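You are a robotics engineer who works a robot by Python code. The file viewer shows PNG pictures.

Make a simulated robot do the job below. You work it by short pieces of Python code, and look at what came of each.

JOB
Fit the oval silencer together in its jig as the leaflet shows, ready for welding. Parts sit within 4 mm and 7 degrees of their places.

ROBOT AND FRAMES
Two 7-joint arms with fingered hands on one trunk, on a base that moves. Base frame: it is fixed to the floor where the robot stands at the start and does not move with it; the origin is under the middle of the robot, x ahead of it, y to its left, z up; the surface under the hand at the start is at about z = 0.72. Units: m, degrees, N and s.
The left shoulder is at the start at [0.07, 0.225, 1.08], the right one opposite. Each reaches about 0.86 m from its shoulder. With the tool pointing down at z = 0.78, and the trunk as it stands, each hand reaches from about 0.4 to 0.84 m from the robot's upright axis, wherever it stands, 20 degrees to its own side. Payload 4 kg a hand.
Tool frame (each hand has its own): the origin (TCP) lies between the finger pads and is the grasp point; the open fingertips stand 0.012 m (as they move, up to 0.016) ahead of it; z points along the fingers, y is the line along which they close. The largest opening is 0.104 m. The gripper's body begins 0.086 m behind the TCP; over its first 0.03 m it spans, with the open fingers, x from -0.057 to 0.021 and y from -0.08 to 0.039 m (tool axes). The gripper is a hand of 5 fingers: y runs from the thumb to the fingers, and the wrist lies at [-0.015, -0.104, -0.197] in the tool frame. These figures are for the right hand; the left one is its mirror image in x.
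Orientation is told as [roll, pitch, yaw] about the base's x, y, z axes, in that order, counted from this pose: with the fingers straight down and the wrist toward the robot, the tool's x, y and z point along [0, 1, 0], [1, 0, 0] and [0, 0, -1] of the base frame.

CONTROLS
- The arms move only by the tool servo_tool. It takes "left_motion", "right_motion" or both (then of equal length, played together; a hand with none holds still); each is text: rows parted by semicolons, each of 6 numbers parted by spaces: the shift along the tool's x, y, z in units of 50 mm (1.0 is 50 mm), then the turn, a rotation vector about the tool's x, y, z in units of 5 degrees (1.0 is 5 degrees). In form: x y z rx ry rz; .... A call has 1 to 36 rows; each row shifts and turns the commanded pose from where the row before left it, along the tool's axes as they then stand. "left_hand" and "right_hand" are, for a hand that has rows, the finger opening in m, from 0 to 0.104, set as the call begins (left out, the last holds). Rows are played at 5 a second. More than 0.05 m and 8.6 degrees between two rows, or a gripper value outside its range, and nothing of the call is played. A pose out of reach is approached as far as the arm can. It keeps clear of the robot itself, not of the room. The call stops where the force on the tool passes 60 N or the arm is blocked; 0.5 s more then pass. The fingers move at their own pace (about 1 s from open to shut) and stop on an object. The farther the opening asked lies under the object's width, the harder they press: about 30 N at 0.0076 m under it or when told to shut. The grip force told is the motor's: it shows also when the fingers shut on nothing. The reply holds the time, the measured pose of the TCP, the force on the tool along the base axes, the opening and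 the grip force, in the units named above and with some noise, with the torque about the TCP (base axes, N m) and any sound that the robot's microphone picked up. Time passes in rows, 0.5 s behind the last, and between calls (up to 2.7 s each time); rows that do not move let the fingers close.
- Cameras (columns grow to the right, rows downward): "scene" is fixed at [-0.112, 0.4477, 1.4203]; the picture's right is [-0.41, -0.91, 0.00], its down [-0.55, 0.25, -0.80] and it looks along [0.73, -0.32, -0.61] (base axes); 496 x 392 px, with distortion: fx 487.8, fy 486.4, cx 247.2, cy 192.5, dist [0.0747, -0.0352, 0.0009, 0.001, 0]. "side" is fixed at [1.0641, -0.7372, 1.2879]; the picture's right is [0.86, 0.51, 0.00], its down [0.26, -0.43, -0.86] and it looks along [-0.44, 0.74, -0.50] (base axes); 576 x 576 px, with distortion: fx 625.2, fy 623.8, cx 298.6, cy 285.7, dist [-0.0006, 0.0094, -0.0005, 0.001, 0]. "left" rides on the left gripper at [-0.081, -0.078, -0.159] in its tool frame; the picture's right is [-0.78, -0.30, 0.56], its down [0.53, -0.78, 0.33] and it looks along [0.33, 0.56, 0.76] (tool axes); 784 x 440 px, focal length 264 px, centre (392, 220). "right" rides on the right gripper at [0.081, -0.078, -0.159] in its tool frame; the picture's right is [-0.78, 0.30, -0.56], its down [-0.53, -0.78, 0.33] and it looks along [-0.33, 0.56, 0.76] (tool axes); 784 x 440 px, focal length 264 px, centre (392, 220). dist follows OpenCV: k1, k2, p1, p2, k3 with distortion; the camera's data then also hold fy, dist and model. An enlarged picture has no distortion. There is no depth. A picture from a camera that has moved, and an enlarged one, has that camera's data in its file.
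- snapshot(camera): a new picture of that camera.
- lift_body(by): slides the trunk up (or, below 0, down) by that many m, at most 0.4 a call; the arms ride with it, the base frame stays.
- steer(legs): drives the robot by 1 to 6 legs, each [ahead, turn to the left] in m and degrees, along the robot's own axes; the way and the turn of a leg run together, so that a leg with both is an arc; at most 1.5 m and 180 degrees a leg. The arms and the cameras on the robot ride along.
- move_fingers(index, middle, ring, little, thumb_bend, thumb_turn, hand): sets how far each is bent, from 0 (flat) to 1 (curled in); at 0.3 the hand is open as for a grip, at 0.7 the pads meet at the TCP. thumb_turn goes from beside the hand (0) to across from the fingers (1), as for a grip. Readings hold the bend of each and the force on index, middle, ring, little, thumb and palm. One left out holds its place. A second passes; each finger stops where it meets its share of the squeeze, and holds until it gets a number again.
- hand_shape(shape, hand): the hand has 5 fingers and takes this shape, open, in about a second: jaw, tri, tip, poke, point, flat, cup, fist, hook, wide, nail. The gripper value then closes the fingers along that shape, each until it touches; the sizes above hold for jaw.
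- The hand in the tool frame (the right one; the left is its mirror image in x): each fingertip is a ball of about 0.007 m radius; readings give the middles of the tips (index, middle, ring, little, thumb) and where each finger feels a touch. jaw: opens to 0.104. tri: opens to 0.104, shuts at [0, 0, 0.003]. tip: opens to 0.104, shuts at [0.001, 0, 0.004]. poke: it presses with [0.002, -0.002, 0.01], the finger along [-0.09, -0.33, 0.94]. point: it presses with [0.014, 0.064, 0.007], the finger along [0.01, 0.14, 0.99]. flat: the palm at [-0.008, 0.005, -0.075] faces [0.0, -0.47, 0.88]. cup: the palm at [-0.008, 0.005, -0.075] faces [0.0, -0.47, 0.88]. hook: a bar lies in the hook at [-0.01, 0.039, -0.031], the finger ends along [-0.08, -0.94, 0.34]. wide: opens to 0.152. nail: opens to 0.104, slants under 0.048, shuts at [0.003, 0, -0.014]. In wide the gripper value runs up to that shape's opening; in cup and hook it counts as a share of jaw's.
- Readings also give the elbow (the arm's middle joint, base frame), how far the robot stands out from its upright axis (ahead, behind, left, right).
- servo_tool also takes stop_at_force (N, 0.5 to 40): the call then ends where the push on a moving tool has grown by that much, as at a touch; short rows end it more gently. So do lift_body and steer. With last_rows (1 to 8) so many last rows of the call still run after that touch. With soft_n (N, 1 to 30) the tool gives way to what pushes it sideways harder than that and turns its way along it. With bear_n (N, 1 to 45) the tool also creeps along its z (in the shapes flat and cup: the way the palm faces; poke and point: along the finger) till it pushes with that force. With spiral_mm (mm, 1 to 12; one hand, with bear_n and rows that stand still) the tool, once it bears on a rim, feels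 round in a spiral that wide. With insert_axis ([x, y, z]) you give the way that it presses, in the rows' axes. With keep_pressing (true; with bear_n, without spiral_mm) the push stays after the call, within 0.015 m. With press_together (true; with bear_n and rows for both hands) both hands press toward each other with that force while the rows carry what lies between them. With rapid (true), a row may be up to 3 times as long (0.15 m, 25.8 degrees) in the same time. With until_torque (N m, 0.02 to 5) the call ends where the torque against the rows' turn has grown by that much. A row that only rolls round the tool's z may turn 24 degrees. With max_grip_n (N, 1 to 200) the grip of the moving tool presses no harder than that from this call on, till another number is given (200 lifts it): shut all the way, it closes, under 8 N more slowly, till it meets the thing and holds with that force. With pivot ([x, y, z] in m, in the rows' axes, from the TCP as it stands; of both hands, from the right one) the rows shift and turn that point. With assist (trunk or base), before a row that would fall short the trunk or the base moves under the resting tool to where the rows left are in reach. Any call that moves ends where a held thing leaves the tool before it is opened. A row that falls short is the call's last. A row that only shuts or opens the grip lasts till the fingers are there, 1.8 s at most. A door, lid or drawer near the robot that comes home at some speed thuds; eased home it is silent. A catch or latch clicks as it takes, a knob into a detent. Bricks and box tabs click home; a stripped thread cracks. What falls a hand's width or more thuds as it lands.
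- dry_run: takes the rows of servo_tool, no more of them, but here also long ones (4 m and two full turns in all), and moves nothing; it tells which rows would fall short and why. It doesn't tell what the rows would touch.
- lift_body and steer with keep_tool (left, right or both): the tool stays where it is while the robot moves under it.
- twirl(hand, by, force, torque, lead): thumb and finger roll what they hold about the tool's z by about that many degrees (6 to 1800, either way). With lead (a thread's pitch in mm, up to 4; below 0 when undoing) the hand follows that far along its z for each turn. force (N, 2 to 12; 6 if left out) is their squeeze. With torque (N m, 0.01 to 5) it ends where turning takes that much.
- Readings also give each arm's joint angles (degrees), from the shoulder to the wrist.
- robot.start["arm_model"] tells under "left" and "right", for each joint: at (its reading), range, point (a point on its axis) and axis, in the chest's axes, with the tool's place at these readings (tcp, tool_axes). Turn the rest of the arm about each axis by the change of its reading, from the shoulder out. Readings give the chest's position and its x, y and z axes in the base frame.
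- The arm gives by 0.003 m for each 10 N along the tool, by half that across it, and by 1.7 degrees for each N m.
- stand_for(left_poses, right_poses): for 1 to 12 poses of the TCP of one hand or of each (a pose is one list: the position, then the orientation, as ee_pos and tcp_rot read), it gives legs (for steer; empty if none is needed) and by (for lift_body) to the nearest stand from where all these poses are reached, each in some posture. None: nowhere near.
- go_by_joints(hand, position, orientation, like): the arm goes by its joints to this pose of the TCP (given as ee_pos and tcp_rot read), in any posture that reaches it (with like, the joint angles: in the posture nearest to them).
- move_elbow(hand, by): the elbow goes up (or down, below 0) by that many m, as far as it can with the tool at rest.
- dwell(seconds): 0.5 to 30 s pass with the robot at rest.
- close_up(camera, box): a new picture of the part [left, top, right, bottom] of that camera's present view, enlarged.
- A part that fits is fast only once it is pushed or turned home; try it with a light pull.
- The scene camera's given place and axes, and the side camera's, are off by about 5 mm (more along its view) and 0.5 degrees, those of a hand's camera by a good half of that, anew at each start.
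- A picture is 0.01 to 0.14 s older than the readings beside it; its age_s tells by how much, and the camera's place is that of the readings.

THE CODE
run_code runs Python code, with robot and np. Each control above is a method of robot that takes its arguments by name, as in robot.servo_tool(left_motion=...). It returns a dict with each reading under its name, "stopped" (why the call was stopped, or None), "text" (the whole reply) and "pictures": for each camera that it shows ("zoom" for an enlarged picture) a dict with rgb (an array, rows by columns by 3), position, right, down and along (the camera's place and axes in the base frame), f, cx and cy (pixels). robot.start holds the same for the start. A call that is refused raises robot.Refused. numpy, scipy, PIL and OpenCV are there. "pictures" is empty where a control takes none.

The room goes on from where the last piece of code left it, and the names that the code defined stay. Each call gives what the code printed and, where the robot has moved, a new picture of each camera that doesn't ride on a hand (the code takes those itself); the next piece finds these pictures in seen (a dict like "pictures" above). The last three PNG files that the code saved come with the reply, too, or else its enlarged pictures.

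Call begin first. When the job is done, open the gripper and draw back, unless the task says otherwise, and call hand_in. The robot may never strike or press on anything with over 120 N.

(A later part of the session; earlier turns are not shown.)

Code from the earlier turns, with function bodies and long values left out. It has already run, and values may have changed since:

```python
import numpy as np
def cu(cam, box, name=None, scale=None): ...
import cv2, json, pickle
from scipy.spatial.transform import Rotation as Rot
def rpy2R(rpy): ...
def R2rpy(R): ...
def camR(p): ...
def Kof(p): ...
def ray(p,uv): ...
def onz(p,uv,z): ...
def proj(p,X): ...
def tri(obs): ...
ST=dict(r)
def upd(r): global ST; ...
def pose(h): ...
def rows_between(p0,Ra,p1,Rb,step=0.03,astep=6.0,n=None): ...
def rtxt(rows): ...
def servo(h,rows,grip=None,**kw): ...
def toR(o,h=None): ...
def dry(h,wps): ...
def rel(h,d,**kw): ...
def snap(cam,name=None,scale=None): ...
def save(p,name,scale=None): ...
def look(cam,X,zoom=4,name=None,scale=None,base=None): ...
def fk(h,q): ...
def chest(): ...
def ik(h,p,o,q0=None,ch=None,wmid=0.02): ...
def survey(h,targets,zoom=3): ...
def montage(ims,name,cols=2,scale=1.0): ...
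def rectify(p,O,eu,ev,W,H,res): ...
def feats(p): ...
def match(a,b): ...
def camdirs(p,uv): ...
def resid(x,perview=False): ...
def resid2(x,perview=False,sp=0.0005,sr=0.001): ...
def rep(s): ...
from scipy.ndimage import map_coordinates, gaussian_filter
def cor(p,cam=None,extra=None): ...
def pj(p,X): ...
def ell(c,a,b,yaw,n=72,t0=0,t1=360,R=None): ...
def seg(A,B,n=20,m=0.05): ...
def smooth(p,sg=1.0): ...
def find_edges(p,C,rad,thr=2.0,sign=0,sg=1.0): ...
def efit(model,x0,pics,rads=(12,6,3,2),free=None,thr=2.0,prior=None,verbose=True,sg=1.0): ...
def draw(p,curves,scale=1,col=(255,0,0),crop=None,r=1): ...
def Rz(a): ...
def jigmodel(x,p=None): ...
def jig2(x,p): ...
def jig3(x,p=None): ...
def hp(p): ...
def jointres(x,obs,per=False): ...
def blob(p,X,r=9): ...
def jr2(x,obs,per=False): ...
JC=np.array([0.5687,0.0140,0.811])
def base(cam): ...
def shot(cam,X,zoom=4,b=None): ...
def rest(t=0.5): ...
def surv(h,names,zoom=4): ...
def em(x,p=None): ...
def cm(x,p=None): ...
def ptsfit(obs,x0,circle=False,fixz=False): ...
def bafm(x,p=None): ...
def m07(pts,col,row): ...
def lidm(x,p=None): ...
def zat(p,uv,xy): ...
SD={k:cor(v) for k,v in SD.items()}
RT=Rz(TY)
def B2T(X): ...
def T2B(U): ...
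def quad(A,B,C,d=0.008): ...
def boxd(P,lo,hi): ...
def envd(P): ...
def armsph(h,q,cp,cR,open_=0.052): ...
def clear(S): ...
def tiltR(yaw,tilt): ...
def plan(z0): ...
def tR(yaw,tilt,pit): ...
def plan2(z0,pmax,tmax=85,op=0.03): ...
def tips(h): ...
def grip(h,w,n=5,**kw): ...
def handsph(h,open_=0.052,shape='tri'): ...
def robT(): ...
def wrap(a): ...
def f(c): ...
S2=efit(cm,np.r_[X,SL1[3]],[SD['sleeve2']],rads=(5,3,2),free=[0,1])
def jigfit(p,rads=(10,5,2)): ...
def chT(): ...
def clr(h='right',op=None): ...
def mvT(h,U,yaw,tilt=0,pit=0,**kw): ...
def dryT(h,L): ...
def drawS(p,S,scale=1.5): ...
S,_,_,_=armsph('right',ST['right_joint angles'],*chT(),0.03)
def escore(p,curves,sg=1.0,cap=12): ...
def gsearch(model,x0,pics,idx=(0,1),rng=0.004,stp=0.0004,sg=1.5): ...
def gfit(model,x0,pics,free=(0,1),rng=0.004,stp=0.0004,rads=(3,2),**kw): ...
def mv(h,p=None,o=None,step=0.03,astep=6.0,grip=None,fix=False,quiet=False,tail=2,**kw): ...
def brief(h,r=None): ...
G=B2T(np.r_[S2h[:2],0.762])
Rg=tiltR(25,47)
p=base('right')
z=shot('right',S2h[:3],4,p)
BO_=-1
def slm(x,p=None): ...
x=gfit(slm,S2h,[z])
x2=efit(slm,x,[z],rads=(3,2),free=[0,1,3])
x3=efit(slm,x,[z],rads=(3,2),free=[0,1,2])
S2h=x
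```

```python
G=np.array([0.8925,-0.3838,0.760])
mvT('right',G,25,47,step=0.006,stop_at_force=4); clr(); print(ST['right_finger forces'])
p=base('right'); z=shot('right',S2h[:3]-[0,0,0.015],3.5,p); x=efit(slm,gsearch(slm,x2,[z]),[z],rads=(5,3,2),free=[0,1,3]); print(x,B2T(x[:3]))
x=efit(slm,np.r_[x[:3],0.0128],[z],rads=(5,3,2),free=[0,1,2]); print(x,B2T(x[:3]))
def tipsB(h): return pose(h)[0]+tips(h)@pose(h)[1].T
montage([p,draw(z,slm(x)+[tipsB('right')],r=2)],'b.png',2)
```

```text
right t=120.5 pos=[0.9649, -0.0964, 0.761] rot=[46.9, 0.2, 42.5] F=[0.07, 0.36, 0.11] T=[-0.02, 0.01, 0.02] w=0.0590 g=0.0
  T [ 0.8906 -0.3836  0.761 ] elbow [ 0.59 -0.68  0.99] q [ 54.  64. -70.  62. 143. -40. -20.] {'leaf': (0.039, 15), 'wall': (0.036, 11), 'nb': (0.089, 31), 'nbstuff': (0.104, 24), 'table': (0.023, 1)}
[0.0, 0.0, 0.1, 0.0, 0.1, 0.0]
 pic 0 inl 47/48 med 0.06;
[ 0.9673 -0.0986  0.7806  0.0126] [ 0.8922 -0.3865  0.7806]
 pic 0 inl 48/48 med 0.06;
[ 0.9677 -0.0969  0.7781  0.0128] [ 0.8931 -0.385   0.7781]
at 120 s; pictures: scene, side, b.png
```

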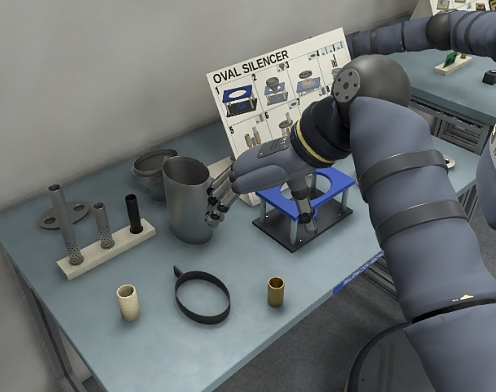

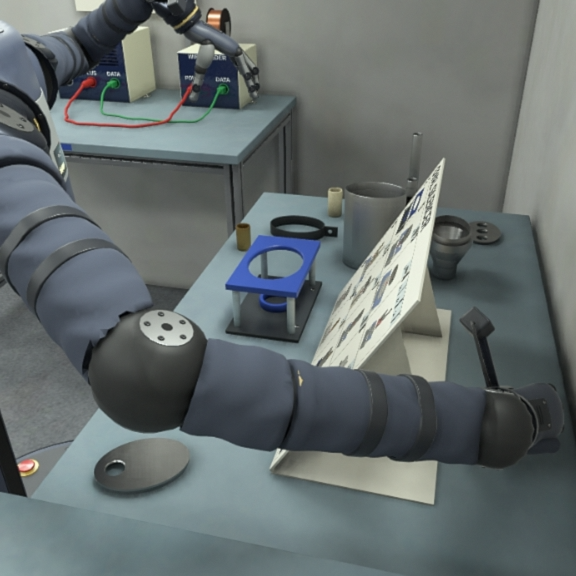

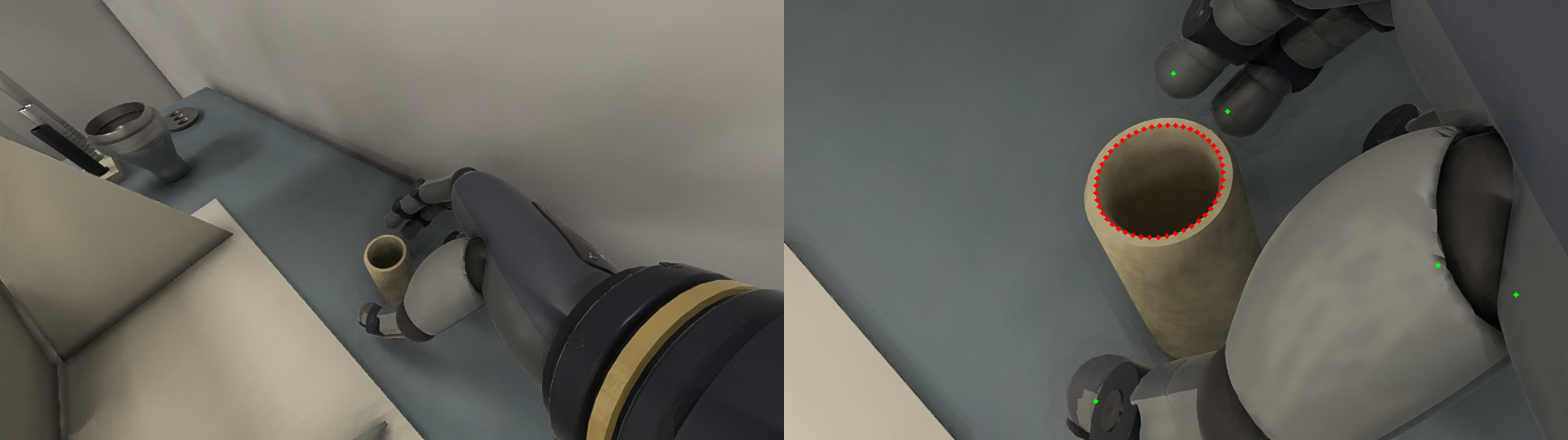

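```python
def fing(h): print('  ff',ST[h+'_finger forces'],'tips',np.round(tips(h)[[0,1,4]],4).tolist(),[ (k,ST[k]) for k in ST if k.startswith(h) and 'touch' in k])
mvT('right',(0.8928,-0.3843,0.7605),25,47,fix=True)
grip('right',0.04,3); grip('right',0.0,8,max_grip_n=12); brief('right'); fing('right')
z=shot('right',S2h[:3]-[0,0,0.015],3.5); o=[draw(z,slm(x))]
rel('right',(0,0,0.02),step=0.005); fing('right'); clr()
z=shot('right',S2h[:3]-[0,0,-0.005],3.5); o.append(z); montage(o,'b.png')
```

```text
right t=122.5 pos=[0.9678, -0.097, 0.7605] rot=[46.8, 0.2, 43.0] F=[0.42, -0.05, 0.06] T=[0.01, 0.01, -0.02] w=0.0590 g=0.0
right t=126.3 pos=[0.9679, -0.0971, 0.7604] rot=[46.8, 0.2, 43.0] F=[0.03, 0.06, 0.19] T=[0.02, 0.0, 0.02] w=0.0254 g=8.5
  ff [3.2, 4.4, 0.0, 0.0, 7.8, 0.0] tips [[0.0091, 0.0182, 0.0035], [-0.0087, 0.0199, 0.0034], [0.0006, -0.0206, 0.0036]] [('right_touch', [[0.0068, 0.0146, 0.001], [-0.0094, 0.0153, 0.0038], None, None, [0.001, -0.0153, 0.0029]])]
right t=127.6 pos=[0.9666, -0.097, 0.7802] rot=[46.8, 0.2, 43.0] F=[0.06, -0.07, 0.3] T=[-0.02, 0.0, 0.02] w=0.0254 g=9.0
  ff [3.2, 4.4, 0.1, 0.1, 7.9, 0.1] tips [[0.0091, 0.0182, 0.0035], [-0.0087, 0.0199, 0.0034], [0.0006, -0.0206, 0.0036]] [('right_touch', [[0.0073, 0.0139, 0.0017], [-0.009, 0.0152, 0.0044], None, None, [0.0, -0.016, 0.0026]])]
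  T [ 0.892  -0.3847  0.7802] elbow [ 0.59 -0.68  1.  ] q [ 56.  65. -70.  63. 142. -42. -17.] {'leaf': (0.031, 15), 'wall': (0.034, 11), 'nb': (0.1, 31), 'nbstuff': (0.107, 24), 'table': (0.042, 1)}
at 128 s; pictures: scene, side, b.png
```

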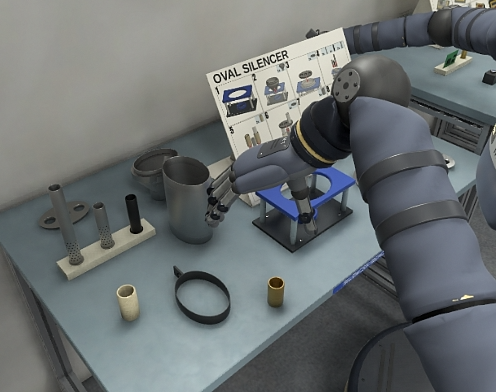

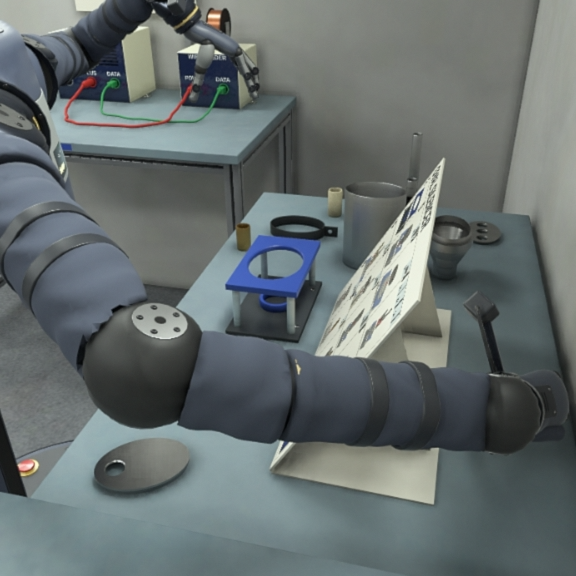

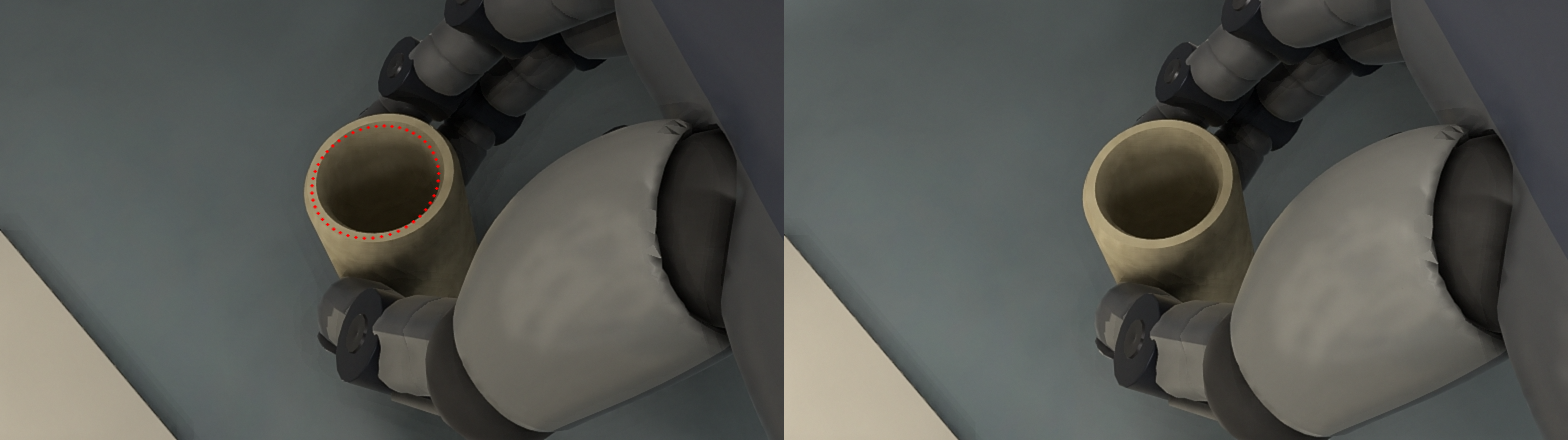

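```python
for U in [(0.891,-0.44,0.825),(0.888,-0.49,0.87),(0.882,-0.54,0.92),(0.872,-0.585,0.98)]:
    r=mvT('right',U,25,47,step=0.012,quiet=True); clr()
    if r['stopped']: print(r['stopped']); break
r=upd(robot.lift_body(by=0.15)); clr(); brief('right')
mvT('right',(0.74,-0.56,1.13),25,47,step=0.02); clr()
mvT('right',(0.62,-0.42,1.12),25,47,step=0.02); clr(); fing('right')
p=base('right'); save(p,'b.png')
```

```text
T [ 0.8914 -0.4409  0.8248] elbow [ 0.57 -0.72  1.02] q [ 56.  72. -68.  65. 143. -48. -17.] {'leaf': (0.035, 14), 'wall': (0.037, 11), 'nb': (0.102, 33), 'nbstuff': (0.11, 24), 'table': (0.088, 1)}
  T [ 0.8871 -0.4896  0.8699] elbow [ 0.56 -0.73  1.04] q [ 58.  78. -65.  65. 143. -55. -16.] {'leaf': (0.068, 14), 'wall': (0.04, 11), 'nb': (0.119, 13), 'nbstuff': (0.122, 24), 'table': (0.133, 1)}
  T [ 0.8834 -0.5393  0.9207] elbow [ 0.54 -0.75  1.06] q [ 61.  82. -62.  62. 141. -64. -14.] {'leaf': (0.091, 5), 'wall': (0.044, 11), 'nb': (0.134, 9), 'nbstuff': (0.134, 24), 'table': (0.183, 1)}
  T [ 0.871  -0.587   0.9798] elbow [ 0.53 -0.76  1.07] q [ 66.  86. -58.  59. 138. -74. -11.] {'leaf': (0.088, 4), 'wall': (0.058, 11), 'nb': (0.163, 3), 'nbstuff': (0.147, 24), 'table': (0.242, 1)}
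  T [ 0.8709 -0.5851  1.1283] elbow [ 0.53 -0.76  1.22] q [ 69.  86. -62.  59. 138. -73. -11.] {'leaf': (0.157, 4), 'wall': (0.058, 11), 'nb': (0.306, 3), 'nbstuff': (0.291, 3), 'table': (0.39, 1)}
right t=136.9 pos=[1.0071, -0.2944, 1.1283] rot=[47.1, 0.1, 42.1] F=[-0.3, 0.4, -0.8] T=[0.0, -0.01, 0.0] w=0.0254 g=8.3
right t=138.9 pos=[0.8747, -0.3117, 1.1304] rot=[47.0, 0.0, 42.5] F=[-0.52, 0.15, -0.21] T=[-0.02, 0.0, -0.01] w=0.0254 g=8.4
  T [ 0.7395 -0.5616  1.1304] elbow [ 0.41 -0.82  1.28] q [ 66. 112. -71.  98. 151. -56. -11.] {'leaf': (0.131, 1), 'wall': (0.189, 11), 'nb': (0.314, 3), 'nbstuff': (0.306, 3), 'table': (0.392, 1)}
right t=141.7 pos=[0.7167, -0.2129, 1.1187] rot=[46.9, 0.0, 43.0] F=[-0.09, 0.05, 0.08] T=[0.02, 0.0, -0.01] w=0.0259 g=11.0
  T [ 0.6188 -0.4196  1.1187] elbow [ 0.37 -0.81  1.31] q [ 57. 120. -66. 135. 140. -27.   9.] {'leaf': (0.169, 3), 'wall': (0.307, 11), 'nb': (0.366, 3), 'nbstuff': (0.367, 31), 'table': (0.381, 1)}
  ff [3.7, 5.7, 0.0, 0.0, 9.8, 0.0] tips [[0.0096, 0.0168, 0.0038], [-0.0088, 0.02, 0.0031], [0.0006, -0.0206, 0.0036]] [('right_touch', [[0.007, 0.0136, 0.0023], [-0.0091, 0.0144, 0.0044], None, None, [-0.0003, -0.0163, 0.003]])]
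at 142 s; pictures: scene, side, b.png
```

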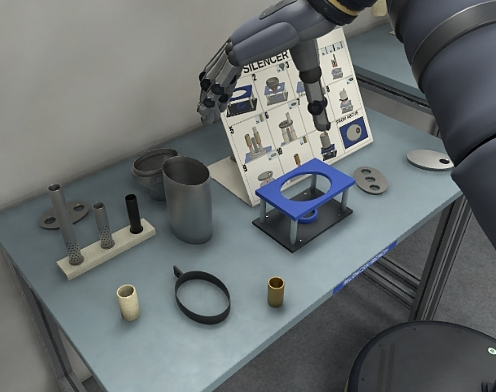

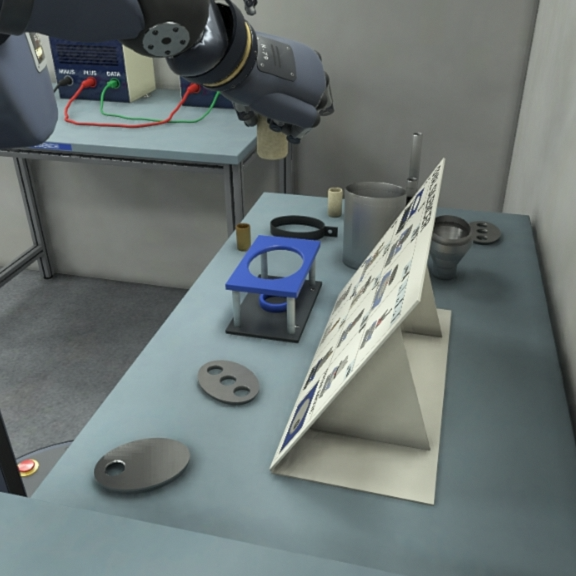

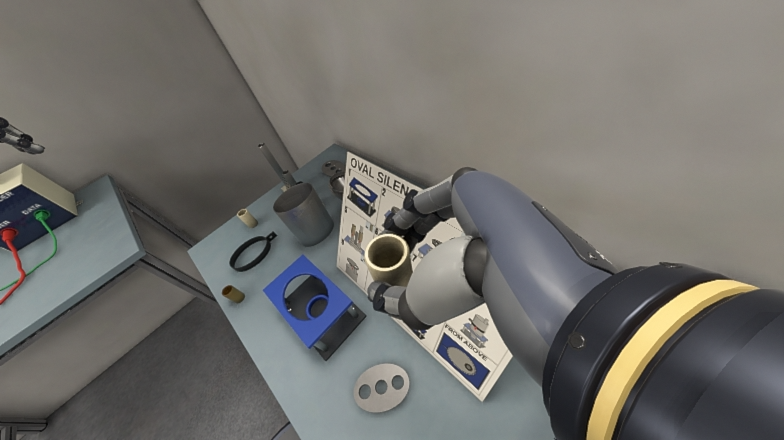

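```python
JT=B2T(JC)
TASK=[('left',(0.819,0.026,0.80),3,0),('left',(0.546,-0.159,0.81),0,0),('left',(0.738,0.265,0.89),0,0),('left',(0.546,-0.191,1.0),0,0),('left',(0.572,0.25,0.765),0,0),('left',(0.89,0.219,0.73),0,0),('left',(0.546,-0.159,1.03),0,0),('left',(0.682,0.041,0.855),-91,0),('left',(0.546,-0.159,1.16),0,0),('left',(0.585,0.14,0.735),-89,-38),('left',(0.546,-0.085,1.02),0,-38),('left',(0.546,-0.085,0.83),0,-38),('left',(0.424,0.044,0.755),-30,0),
('right',(0.531,-0.373,0.728),55,0),('right',(0.546,-0.159,0.83),0,0),('right',(0.546,-0.191,1.05),0,42),('right',(0.546,-0.191,0.87),0,42),('right',(0.485,-0.547,0.73),-61,0),('right',(0.546,-0.159,1.0),0,0),('right',(0.682,0.041,0.855),89,0),('right',(0.546,-0.159,1.16),0,0)]
for st in [(0.12,-0.10,0)]:
    for h,U,yaw,tl in TASK:
        out=[]
        for cz in (1.05,1.2,1.35):
            q,e,ea,pts=ik(h,U,tiltR(yaw,tl),[70,40,-70,90,60,-60,30],(np.array([st[0],st[1],cz]),Rz(st[2])))
            out.append('%.2f:%s e%.3f elb%.2f'%(cz,q.round(0).astype(int).tolist(),e,pts[3][2]))
        print(h[0],U,yaw,tl,' | '.join(out))
```

```text
l (0.819, 0.026, 0.8) 3 0 1.05:[78, 26, -79, 74, 48, -70, 55] e0.000 elb0.99 | 1.20:[58, 19, -68, 62, 31, -58, 51] e0.000 elb1.04 | 1.35:[53, 0, -68, 19, 29, -29, 43] e0.000 elb1.16
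l (0.546, -0.159, 0.81) 0 0 1.05:[99, 7, -105, 117, 57, -87, 115] e0.000 elb1.10 | 1.20:[57, 11, -94, 106, 19, -94, 96] e0.000 elb1.02 | 1.35:[21, 5, -70, 84, -14, -74, 73] e0.000 elb1.04
l (0.738, 0.265, 0.89) 0 0 1.05:[81, 63, -72, 93, 68, -68, 31] e0.000 elb1.03 | 1.20:[54, 59, -60, 89, 54, -56, 32] e0.000 elb1.10 | 1.35:[36, 46, -49, 73, 43, -43, 25] e0.000 elb1.16
l (0.546, -0.191, 1.0) 0 0 1.05:[127, 4, -96, 106, 88, -84, 101] e0.000 elb1.25 | 1.20:[106, 1, -103, 112, 65, -86, 114] e0.000 elb1.29 | 1.35:[71, 4, -101, 105, 33, -93, 106] e0.000 elb1.24
l (0.572, 0.25, 0.765) 0 0 1.05:[30, 84, -46, 127, 48, -55, 53] e0.000 elb1.02 | 1.20:[17, 71, -52, 112, 25, -43, 59] e0.000 elb1.09 | 1.35:[12, 53, -54, 86, 10, -29, 60] e0.000 elb1.15
l (0.89, 0.219, 0.73) 0 0 1.05:[68, 26, -55, 38, 54, -52, 9] e0.000 elb0.95 | 1.20:[63, 13, -68, 7, 78, -27, -11] e0.016 elb1.06 | 1.35:[51, 11, -68, 7, 71, -9, -4] e0.084 elb1.15
l (0.546, -0.159, 1.03) 0 0 1.05:[130, 10, -94, 108, 91, -85, 97] e0.000 elb1.26 | 1.20:[112, 7, -103, 117, 70, -84, 112] e0.000 elb1.32 | 1.35:[80, 8, -104, 113, 40, -92, 110] e0.000 elb1.29
l (0.682, 0.041, 0.855) -91 0 1.05:[77, 40, -69, 82, 107, -78, -52] e0.000 elb1.00 | 1.20:[59, 36, -64, 76, 97, -70, -63] e0.000 elb1.06 | 1.35:[47, 25, -60, 53, 92, -64, -82] e0.000 elb1.15
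l (0.546, -0.159, 1.16) 0 0 1.05:[140, 9, -89, 90, 103, -93, 81] e0.000 elb1.30 | 1.20:[128, 10, -96, 110, 89, -85, 100] e0.000 elb1.40 | 1.35:[108, 7, -104, 117, 66, -85, 113] e0.000 elb1.45
l (0.585, 0.14, 0.735) -89 -38 1.05:[66, 42, -78, 63, 124, -96, -58] e0.000 elb0.95 | 1.20:[53, 25, -69, 31, 110, -97, -79] e0.000 elb1.02 | 1.35:[47, 13, -76, 7, 114, -81, -98] e0.033 elb1.13
l (0.546, -0.085, 1.02) 0 -38 1.05:[100, 47, -74, 134, 71, -69, 107] e0.000 elb1.10 | 1.20:[60, 45, -66, 138, 39, -71, 101] e0.000 elb1.08 | 1.35:[23, 39, -55, 127, 18, -58, 83] e0.000 elb1.11
l (0.546, -0.085, 0.83) 0 -38 1.05:[47, 43, -62, 137, 32, -70, 95] e0.000 elb0.89 | 1.20:[16, 37, -53, 122, 15, -52, 79] e0.000 elb0.94 | 1.35:[8, 29, -54, 96, 6, -29, 75] e0.000 elb1.06
l (0.424, 0.044, 0.755) -30 0 1.05:[15, 51, -35, 144, 42, -82, 32] e0.033 elb0.84 | 1.20:[5, 56, -60, 133, 3, -56, 47] e0.000 elb1.00 | 1.35:[0, 44, -62, 104, -10, -36, 50] e0.000 elb1.10
r (0.531, -0.373, 0.728) 55 0 1.05:[22, 78, -41, 121, 84, -46, -22] e0.000 elb0.98 | 1.20:[17, 65, -53, 104, 77, -33, -33] e0.000 elb1.06 | 1.35:[11, 45, -49, 74, 89, -29, -65] e0.000 elb1.11
r (0.546, -0.159, 0.83) 0 0 1.05:[100, 30, -104, 133, 54, -87, 107] e0.000 elb1.09 | 1.20:[54, 32, -89, 123, 18, -91, 89] e0.000 elb1.03 | 1.35:[18, 24, -65, 101, -8, -72, 69] e0.000 elb1.06
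r (0.546, -0.191, 1.05) 0 42 1.05:[97, 63, -65, 134, 84, -64, 93] e0.000 elb1.08 | 1.20:[47, 61, -46, 141, 55, -61, 88] e0.000 elb1.09 | 1.35:[18, 55, -44, 131, 32, -46, 79] e0.000 elb1.16
r (0.546, -0.191, 0.87) 0 42 1.05:[41, 61, -47, 140, 49, -58, 88] e0.000 elb0.93 | 1.20:[12, 52, -42, 128, 31, -43, 75] e0.000 elb0.99 | 1.35:[3, 41, -45, 104, 27, -23, 61] e0.000 elb1.09
r (0.485, -0.547, 0.73) -61 0 1.05:[16, 90, -45, 132, 35, -83, 115] e0.000 elb1.04 | 1.20:[2, 71, -44, 114, 14, -76, 116] e0.000 elb1.08 | 1.35:[-8, 41, -28, 84, -6, -61, 102] e0.000 elb1.10
r (0.546, -0.159, 1.0) 0 0 1.05:[126, 32, -96, 126, 86, -85, 94] e0.000 elb1.22 | 1.20:[104, 30, -104, 133, 58, -86, 106] e0.000 elb1.27 | 1.35:[62, 32, -94, 125, 23, -91, 94] e0.000 elb1.21
r (0.682, 0.041, 0.855) 89 0 1.05:[82, 2, -75, 62, 96, -67, -33] e0.000 elb1.01 | 1.20:[67, -1, -75, 54, 87, -59, -43] e0.000 elb1.07 | 1.35:[57, -19, -65, 11, 89, -51, -79] e0.001 elb1.19
r (0.546, -0.159, 1.16) 0 0 1.05:[140, 29, -89, 104, 103, -94, 76] e0.000 elb1.28 | 1.20:[127, 32, -95, 125, 87, -86, 93] e0.000 elb1.37 | 1.35:[106, 30, -104, 133, 60, -85, 106] e0.000 elb1.43
at 142 s; pictures: none, as the robot has not moved
```

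```python
def goto(U,hd,back=False):
    pos,h0=robT(); d=np.array(U)-pos; a=np.degrees(np.arctan2(d[1],d[0])); L=float(np.linalg.norm(d))
    if back: a+=180; L=-L
    r=upd(robot.steer(legs=[[0,float(wrap(a-h0))],[L,0]])); print(r['stopped'],robT())
    if not r['stopped']:
        r=upd(robot.steer(legs=[[0,float(wrap(hd-robT()[1]))]])); print(r['stopped'],robT())
goto((0.12,-0.10),0,back=True)
clr(); clr('left'); fing('right')
dryT('right',[((0.50,-0.33,1.0),10,47),((0.435,-0.31,0.86),10,47),((0.435,-0.31,0.76),10,47)])
```

```text
None (array([ 0.1247, -0.0976]), -82.0)
None (array([ 0.1228, -0.1007]), 0.3999999999999986)
  T [ 0.4833 -0.397   1.1201] elbow [ 0.08 -0.62  1.32] q [ 57. 120. -66. 135. 140. -27.  10.] {'leaf': (0.299, 8), 'wall': (0.474, 7), 'nb': (0.371, 11), 'nbstuff': (0.39, 11), 'table': (0.382, 1)}
  T [0.5419 0.2043 1.1523] elbow [0.28 0.45 1.21] q [ 65.  76. -34. 134.  77. -94.  51.] {'leaf': (0.375, 0), 'wall': (0.391, 7), 'nb': (0.878, 16), 'nbstuff': (0.953, 16), 'table': (0.419, 1)}
  ff [4.1, 6.0, 0.0, 0.1, 10.2, 0.0] tips [[0.0086, 0.0168, 0.0034], [-0.0089, 0.0191, 0.004], [-0.0003, -0.0201, 0.0029]] [('right_touch', [[0.007, 0.0125, 0.0017], [-0.0079, 0.0148, 0.0039], None, None, [0.0005, -0.0142, 0.0029]])]
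right hand would fall short: row 4, 5 (row 4: joint 5 at its end (1 is at the shoulder); short by 0.055 m and 0.0 degrees; another posture of the arm reaches the last pose; with assist the robot looks for a place from which the rows are in reach)
at 153 s; pictures: scene, side
```

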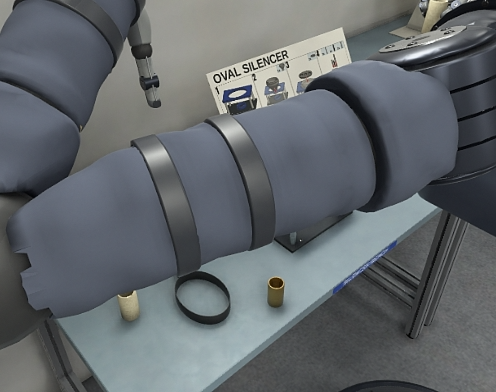

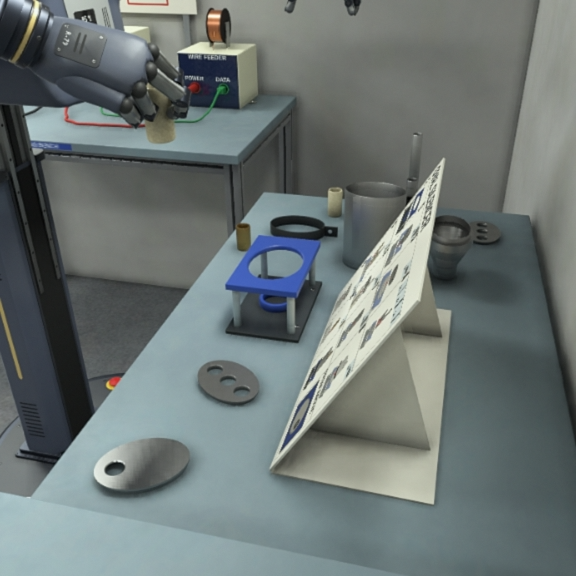

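```python
r=upd(robot.move_elbow(hand='right',by=-0.2)); brief('right'); clr()
dryT('right',[((0.50,-0.33,1.0),0,47),((0.44,-0.31,0.86),0,47),((0.44,-0.31,0.76),0,47)])
def axisof(x): 
    a=np.array([np.tan(np.radians(x[3])),np.tan(np.radians(x[4])),1.0]); return a/np.linalg.norm(a)
def Rax(a):
    v=np.cross([0,0,1],a); s=np.linalg.norm(v)
    return np.eye(3) if s<1e-9 else Rot.from_rotvec(v/s*np.arcsin(s)).as_matrix()
def silh(p,c,a,r,s0,s1,n=20):
    w=p['position']-c; w=w-a*(w@a); d=np.linalg.norm(w); w/=d; t=np.cross(a,w); k=r/d
    return [seg(c+a*s0+r*(k*w+sg*np.sqrt(1-k*k)*t),c+a*s1+r*(k*w+sg*np.sqrt(1-k*k)*t),n,0) for sg in (1,-1)]
def arc(p,c,a,r,half=80,near=True,n=24):
    w=p['position']-c; w=w-a*(w@a); w/=np.linalg.norm(w); t=np.cross(a,w)
    th=np.radians(np.linspace(-half,half,n)+(0 if near else 180)); return c+r*(np.cos(th)[:,None]*w+np.sin(th)[:,None]*t)
# sleeve: x=[top centre, tilt x, tilt y, outer r, inner r, length]
def sleevem(x,p):
    a=axisof(x); c=x[:3]
    out=silh(p,c,a,x[5],-x[7]+0.004,-0.004)
    if (p['position']-c)@a>0.01: out.append((ell(c,x[6],x[6],0,48,R=Rax(a)),BO_))
    out.append(arc(p,c-a*x[7],a,x[5]-0.0008,60))
    return out
```

```text
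right t=154.9 pos=[0.5807, -0.2326, 1.1204] rot=[46.9, -0.1, 13.1] F=[-0.5, 0.6, -1.3] T=[0.02, 0.0, 0.02] w=0.0246 g=12.2
  T [ 0.4832 -0.3973  1.1204] elbow [ 0.09 -0.62  1.11] q [ 136.  121. -117.  135.  104.  -61.   39.] {'leaf': (0.299, 8), 'wall': (0.474, 7), 'nb': (0.36, 28), 'nbstuff': (0.373, 29), 'table': (0.382, 1)}
every row is in reach
at 155 s; pictures: scene, side
```

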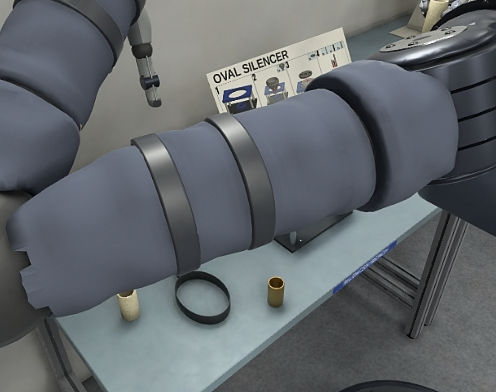

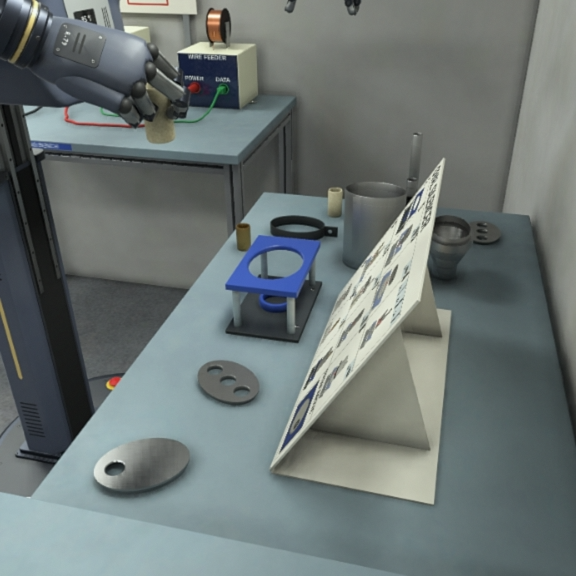

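```python
mvT('right',(0.47,-0.33,0.95),0,47,step=0.02); clr()
mvT('right',(0.44,-0.31,0.80),0,47,step=0.02); clr()
mvT('right',(0.44,-0.31,0.772),0,47,step=0.01); clr()
t,R=pose('right')
P=[shot('side',t,6),shot('right',t,3)]
x0=np.r_[t+[0,0,0.02],0,0,0.0155,0.0128,0.06]
x=efit(sleevem,x0,P,rads=(12,6,3,2),free=[0,1,2,3,4]); print(x,B2T(x[:3]))
montage([draw(p,sleevem(x,p)) for p in P],'a.png')
```

```text
right t=157.5 pos=[0.5486, -0.1718, 0.9499] rot=[47.4, 0.0, 17.7] F=[0.2, 0.03, -0.23] T=[0.03, -0.01, 0.01] w=0.0246 g=11.4
  T [ 0.471  -0.3296  0.9499] elbow [ 0.12 -0.64  1.18] q [ 112.  107. -146.  134.   87.  -15.   30.] {'leaf': (0.225, 8), 'wall': (0.486, 7), 'nb': (0.283, 33), 'nbstuff': (0.321, 32), 'table': (0.211, 1)}
right t=158.9 pos=[0.5387, -0.1714, 0.9105] rot=[46.6, 0.1, 17.7] F=[0.5, -0.5, -0.4] T=[0.02, 0.01, -0.04] w=0.0245 g=11.9 | right hand out of reach, approached as far as the arm can: row 3 (row 3: joint 3 at its end (1 is at the shoulder); short by 0.019 m and 0.0 degrees)
  T [ 0.4617 -0.3263  0.9105] elbow [ 0.16 -0.65  1.21] q [ 102.   98. -148.  132.   36.   -2.   79.] {'leaf': (0.214, 8), 'wall': (0.494, 8), 'nb': (0.259, 33), 'nbstuff': (0.308, 32), 'table': (0.174, 1)}
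right t=161.2 pos=[0.5347, -0.1689, 0.8964] rot=[46.1, 0.5, 17.6] F=[-0.8, 0.0, 0.4] T=[0.01, 0.01, 0.0] w=0.0243 g=12.0 | right hand out of reach, approached as far as the arm can: row 3 (row 3: joint 3, 7 at its end (1 is at the shoulder); short by 0.011 m and 1.0 degrees)
  T [ 0.4586 -0.3227  0.8964] elbow [ 0.19 -0.65  1.22] q [  93.   93. -144.  130.  -58.   -6.  174.] {'leaf': (0.208, 8), 'wall': (0.496, 7), 'nb': (0.252, 33), 'nbstuff': (0.304, 32), 'table': (0.158, 1)}
 pic 0 inl 31/112 med 0.16; pic 1 inl 37/112 med 0.34;
[ 0.5365 -0.1724  0.9155  3.0561 -5.4426  0.0155  0.0128  0.06  ] [ 0.4593 -0.3266  0.9155]
at 161 s; pictures: scene, side, a.png
```

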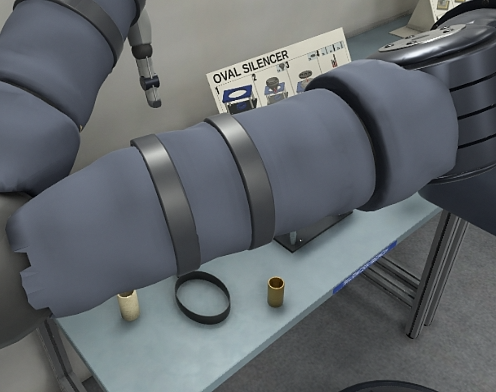

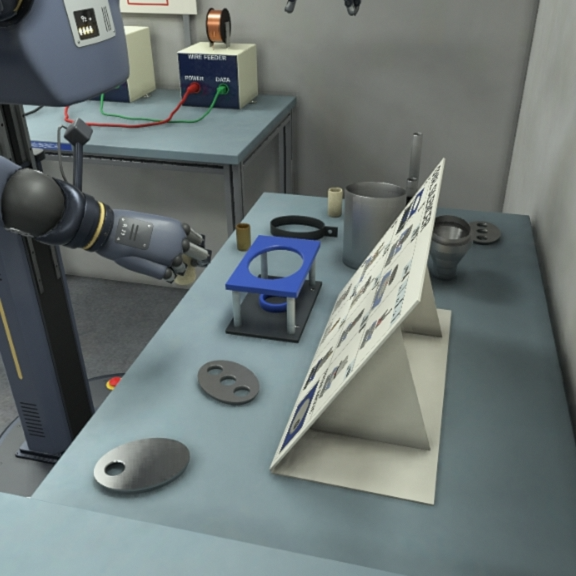

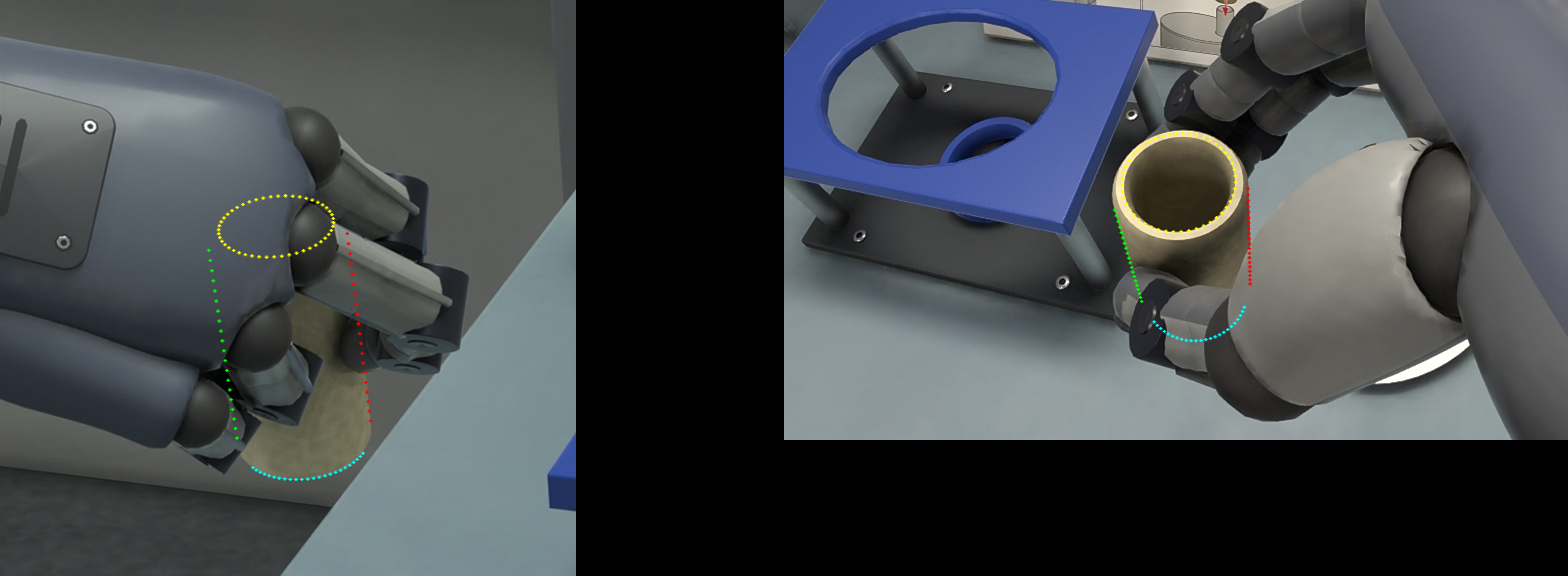

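```python
class Short(Exception): pass
def servo(h,rows,grip=None,**kw):
    a={h+'_motion':rtxt(rows)}
    if grip is not None: a[h+'_hand']=float(grip)
    r=upd(robot.servo_tool(**a,**kw))
    if 'out of reach' in r['text']:
        brief(h,r); raise Short(r['text'].split('\n')[-1])
    return r
def gj(h,U,yaw,tilt=0,pit=0,like=None):
    Rb=RT@tR(yaw,tilt,pit); q,e,ea,pts=ik(h,T2B(U),Rb,like); print('gj',q.round(0),e,B2T(pts[3]).round(2))
    r=upd(robot.go_by_joints(hand=h,position=[float(x) for x in T2B(U)],orientation=[float(x) for x in R2rpy(Rb)],like=[float(x) for x in q])); rest(); brief(h,r); clr(h)
dryT('right',[((0.47,-0.33,1.0),0,47)])
q0=np.array(ST['right_joint angles']); q1,e,ea,pts=ik('right',T2B((0.50,-0.33,1.0)),RT@tR(0,47,0),[20,65,-42,135,45,-45,75]); print(q1)
```

```text
every row is in reach
[  9.0018 104.0181 -43.4264 135.6503  64.7584   0.5056  70.4154]
at 161 s; pictures: scene, side
```

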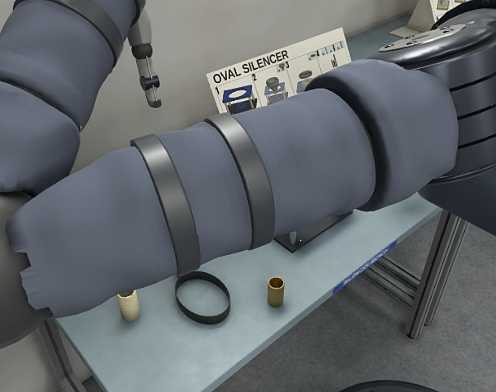

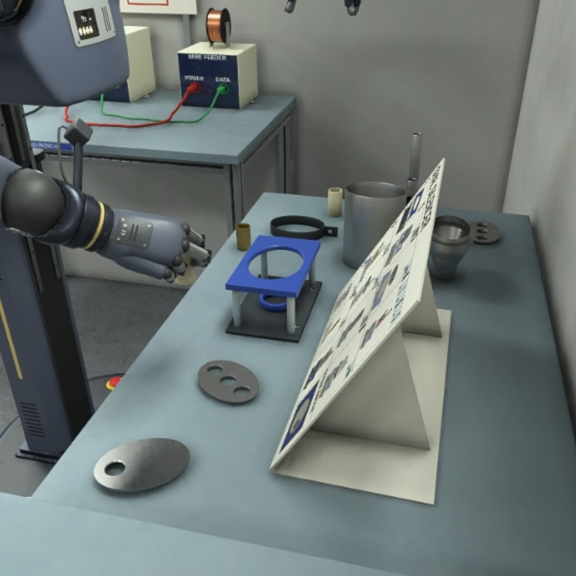

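```python
mvT('right',(0.48,-0.32,1.03),0,47,step=0.02); clr()
def simj(h,q1,n=8):
    q0=np.array(ST[h+'_joint angles'])
    for t in np.linspace(0,1,n):
        S,p,R,pts=armsph(h,q0*(1-t)+q1*t,*chT(),0.03); print('   ',p.round(3),'low %.3f'%(S[:,2]-S[:,3]).min(),'leaf %.3f'%clear(S)['leaf'].min())
q1,e,ea,pts=ik('right',T2B((0.54,-0.24,1.02)),RT@tR(0,47,0),[25,65,-42,135,45,-45,75]); print(q1,B2T(pts[3])); simj('right',q1)
```

```text
right t=163.2 pos=[0.5535, -0.1609, 1.0289] rot=[47.4, 0.1, 17.7] F=[-0.16, -0.38, 0.38] T=[0.01, 0.0, 0.03] w=0.0237 g=11.9
  T [ 0.4789 -0.3207  1.0289] elbow [ 0.17 -0.64  1.33] q [ 20. 109. -51. 141.  -4.   1. 142.] {'leaf': (0.255, 8), 'wall': (0.476, 7), 'nb': (0.347, 11), 'nbstuff': (0.376, 33), 'table': (0.29, 1)}
[ 12.9179  70.7293 -26.6059 138.1583  55.1613 -39.7405  75.9849] [ 0.2384 -0.6334  1.1205]
    [ 0.479 -0.323  1.028] low 1.011 leaf 0.242
    [ 0.504 -0.311  1.033] low 1.018 leaf 0.223
    [ 0.524 -0.3    1.035] low 1.020 leaf 0.207
    [ 0.539 -0.291  1.035] low 1.019 leaf 0.194
    [ 0.548 -0.281  1.032] low 1.016 leaf 0.185
    [ 0.552 -0.269  1.027] low 1.013 leaf 0.179
    [ 0.549 -0.256  1.023] low 1.007 leaf 0.179
    [ 0.54 -0.24  1.02] low 1.002 leaf 0.185
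at 163 s; pictures: scene, side
```

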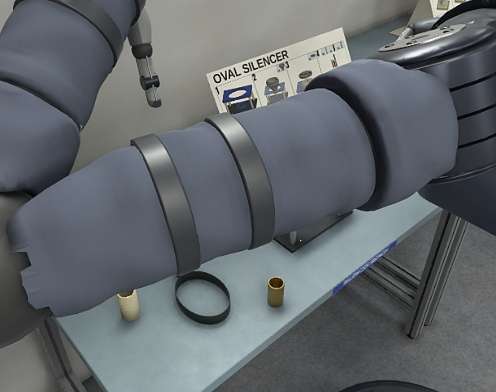

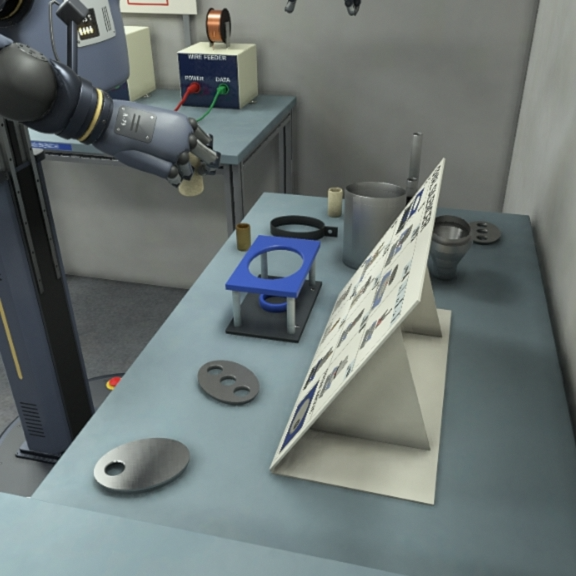

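```python
gj('right',(0.54,-0.24,1.02),0,47,like=q1); fing('right')
for yaw in (0,-15,-30):
    dryT('right',[((0.46,-0.31,0.90),yaw,47),((0.44,-0.31,0.82),yaw,47),((0.44,-0.31,0.755),yaw,47)])
    print(ik('right',T2B((0.44,-0.31,0.76)),RT@tR(yaw,47,0))[0])
```

```text
gj [ 13.  71. -27. 138.  55. -40.  76.] 2.193835754962674e-05 [ 0.24 -0.63  1.12]
right t=166.1 pos=[0.5877, -0.066, 1.02] rot=[46.8, -0.2, 17.3] F=[0.8, -0.2, 0.5] T=[0.01, -0.01, 0.01] w=0.0233 g=12.0
  T [ 0.5401 -0.2408  1.0201] elbow [ 0.24 -0.63  1.12] q [ 12.  71. -26. 138.  55. -39.  76.] {'leaf': (0.199, 8), 'wall': (0.416, 7), 'nb': (0.286, 24), 'nbstuff': (0.291, 24), 'table': (0.283, 1)}
  ff [4.4, 5.5, 0.0, 0.0, 10.1, 0.1] tips [[0.0095, 0.0174, 0.0043], [-0.0093, 0.0188, 0.0037], [-0.0001, -0.0205, 0.0029]] [('right_touch', [[0.0073, 0.013, 0.0017], [-0.0084, 0.0153, 0.0037], None, None, [0.0002, -0.0154, 0.0025]])]
every row is in reach
[ -2.8804  71.097  -60.0754 110.0147  75.8424  12.5255  26.5902]
every row is in reach
[-39.2118  46.5592 -13.6118 114.9216  14.1087  -6.2297  73.892 ]
right hand would fall short: row 1, 2 (row 1: joint 4 at its end (1 is at the shoulder); short by 0.01 m and 2.0 degrees; another posture of the arm reaches the last pose; with assist the robot looks for a place from which the rows are in reach)
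[-44.8698  28.0805  -5.798  118.4777  -2.0427 -13.3418  81.1047]
at 167 s; pictures: scene, side
```

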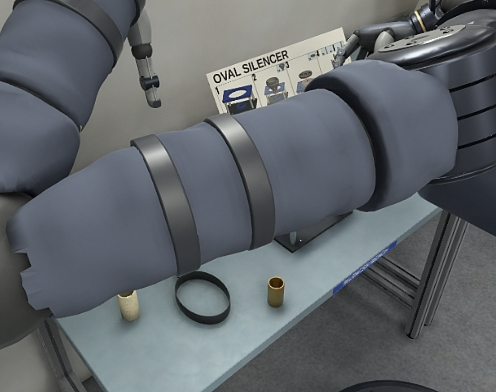

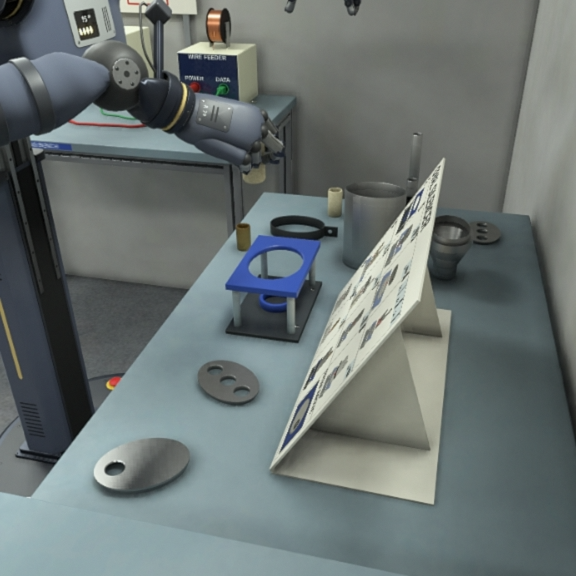

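```python
for U in [(0.44,-0.31),(0.57,-0.47),(0.44,-0.05),(0.56,-0.005)]:
    for yaw in (-25,0,25,50,75):
        q,e,ea,pts=ik('right',T2B(U+(0.76,)),RT@tR(yaw,47,0),[20,60,-50,110,40,-40,60]); print(U,yaw,q.round(0),round(e,3),B2T(pts[3]).round(2))
dryT('left',[((0.48,0.03,1.08),-60,0,-15)])
```

```text
(0.44, -0.31) -25 [-44.  34.  -7. 117.   6. -11.  75.] 0.0 [ 0.02 -0.51  1.02]
(0.44, -0.31) 0 [ -3.  71. -60. 110.  76.  13.  27.] 0.0 [ 0.2  -0.63  1.11]
(0.44, -0.31) 25 [-17.  54. -21. 100. 112. -41. -32.] 0.0 [ 0.15 -0.59  1.03]
(0.44, -0.31) 50 [  4.  51. -34.  89. 111. -64. -41.] 0.0 [ 0.22 -0.58  1.02]
(0.44, -0.31) 75 [ 26.  48. -55.  78. 112. -79. -52.] 0.0 [ 0.31 -0.56  1.02]
(0.57, -0.47) -25 [ -1.  71. -48.  92.  75.  12.  49.] 0.0 [ 0.21 -0.63  1.11]
(0.57, -0.47) 0 [ -7.  41.   4.  75. 104. -54. -26.] 0.0 [ 0.18 -0.54  0.98]
(0.57, -0.47) 25 [ 14.  42.  -8.  53. 105. -79. -44.] 0.0 [ 0.27 -0.54  1.  ]
(0.57, -0.47) 50 [ 43.  36. -35.  17. 102. -98. -71.] 0.0 [ 0.39 -0.51  1.04]
(0.57, -0.47) 75 [  55.   29.  -75.    7.  120. -104.  -89.] 0.014 [ 0.44 -0.47  1.06]
(0.44, -0.05) -25 [-19.  15. -52. 110. -50. -44. 116.] 0.0 [ 0.1  -0.4   0.92]
(0.44, -0.05) 0 [ -9.  26. -52. 111. -11. -30.  84.] 0.0 [ 0.16 -0.46  0.93]
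(0.44, -0.05) 25 [  8.  33. -59. 106.  44. -26.  36.] 0.0 [ 0.24 -0.49  0.95]
(0.44, -0.05) 50 [ 16.  27. -55.  94.  81. -47.  -7.] 0.0 [ 0.29 -0.46  0.94]
(0.44, -0.05) 75 [ 31.  19. -64.  78.  96. -65. -28.] 0.0 [ 0.36 -0.42  0.96]
(0.56, -0.005) -25 [  1.   7. -53.  95. -35. -46. 112.] 0.0 [ 0.21 -0.35  0.9 ]
(0.56, -0.005) 0 [ 11.  17. -55.  94.   3. -31.  80.] 0.0 [ 0.27 -0.4   0.92]
(0.56, -0.005) 25 [ 26.  21. -63.  84.  63. -28.  25.] 0.0 [ 0.34 -0.43  0.95]
(0.56, -0.005) 50 [ 33.  12. -56.  65.  91. -52. -18.] 0.0 [ 0.38 -0.38  0.96]
(0.56, -0.005) 75 [ 47.  -3. -62.  33. 103. -75. -46.] 0.0 [ 0.44 -0.29  1.01]
left hand would fall short: row 3, 4 (row 3: joint 4 at its end (1 is at the shoulder); short by 0.039 m and 12.0 degrees; the last pose is in reach with the trunk moved by -0.05 m; with assist the robot looks for a place from which the rows are in reach)
at 167 s; pictures: scene, side
```

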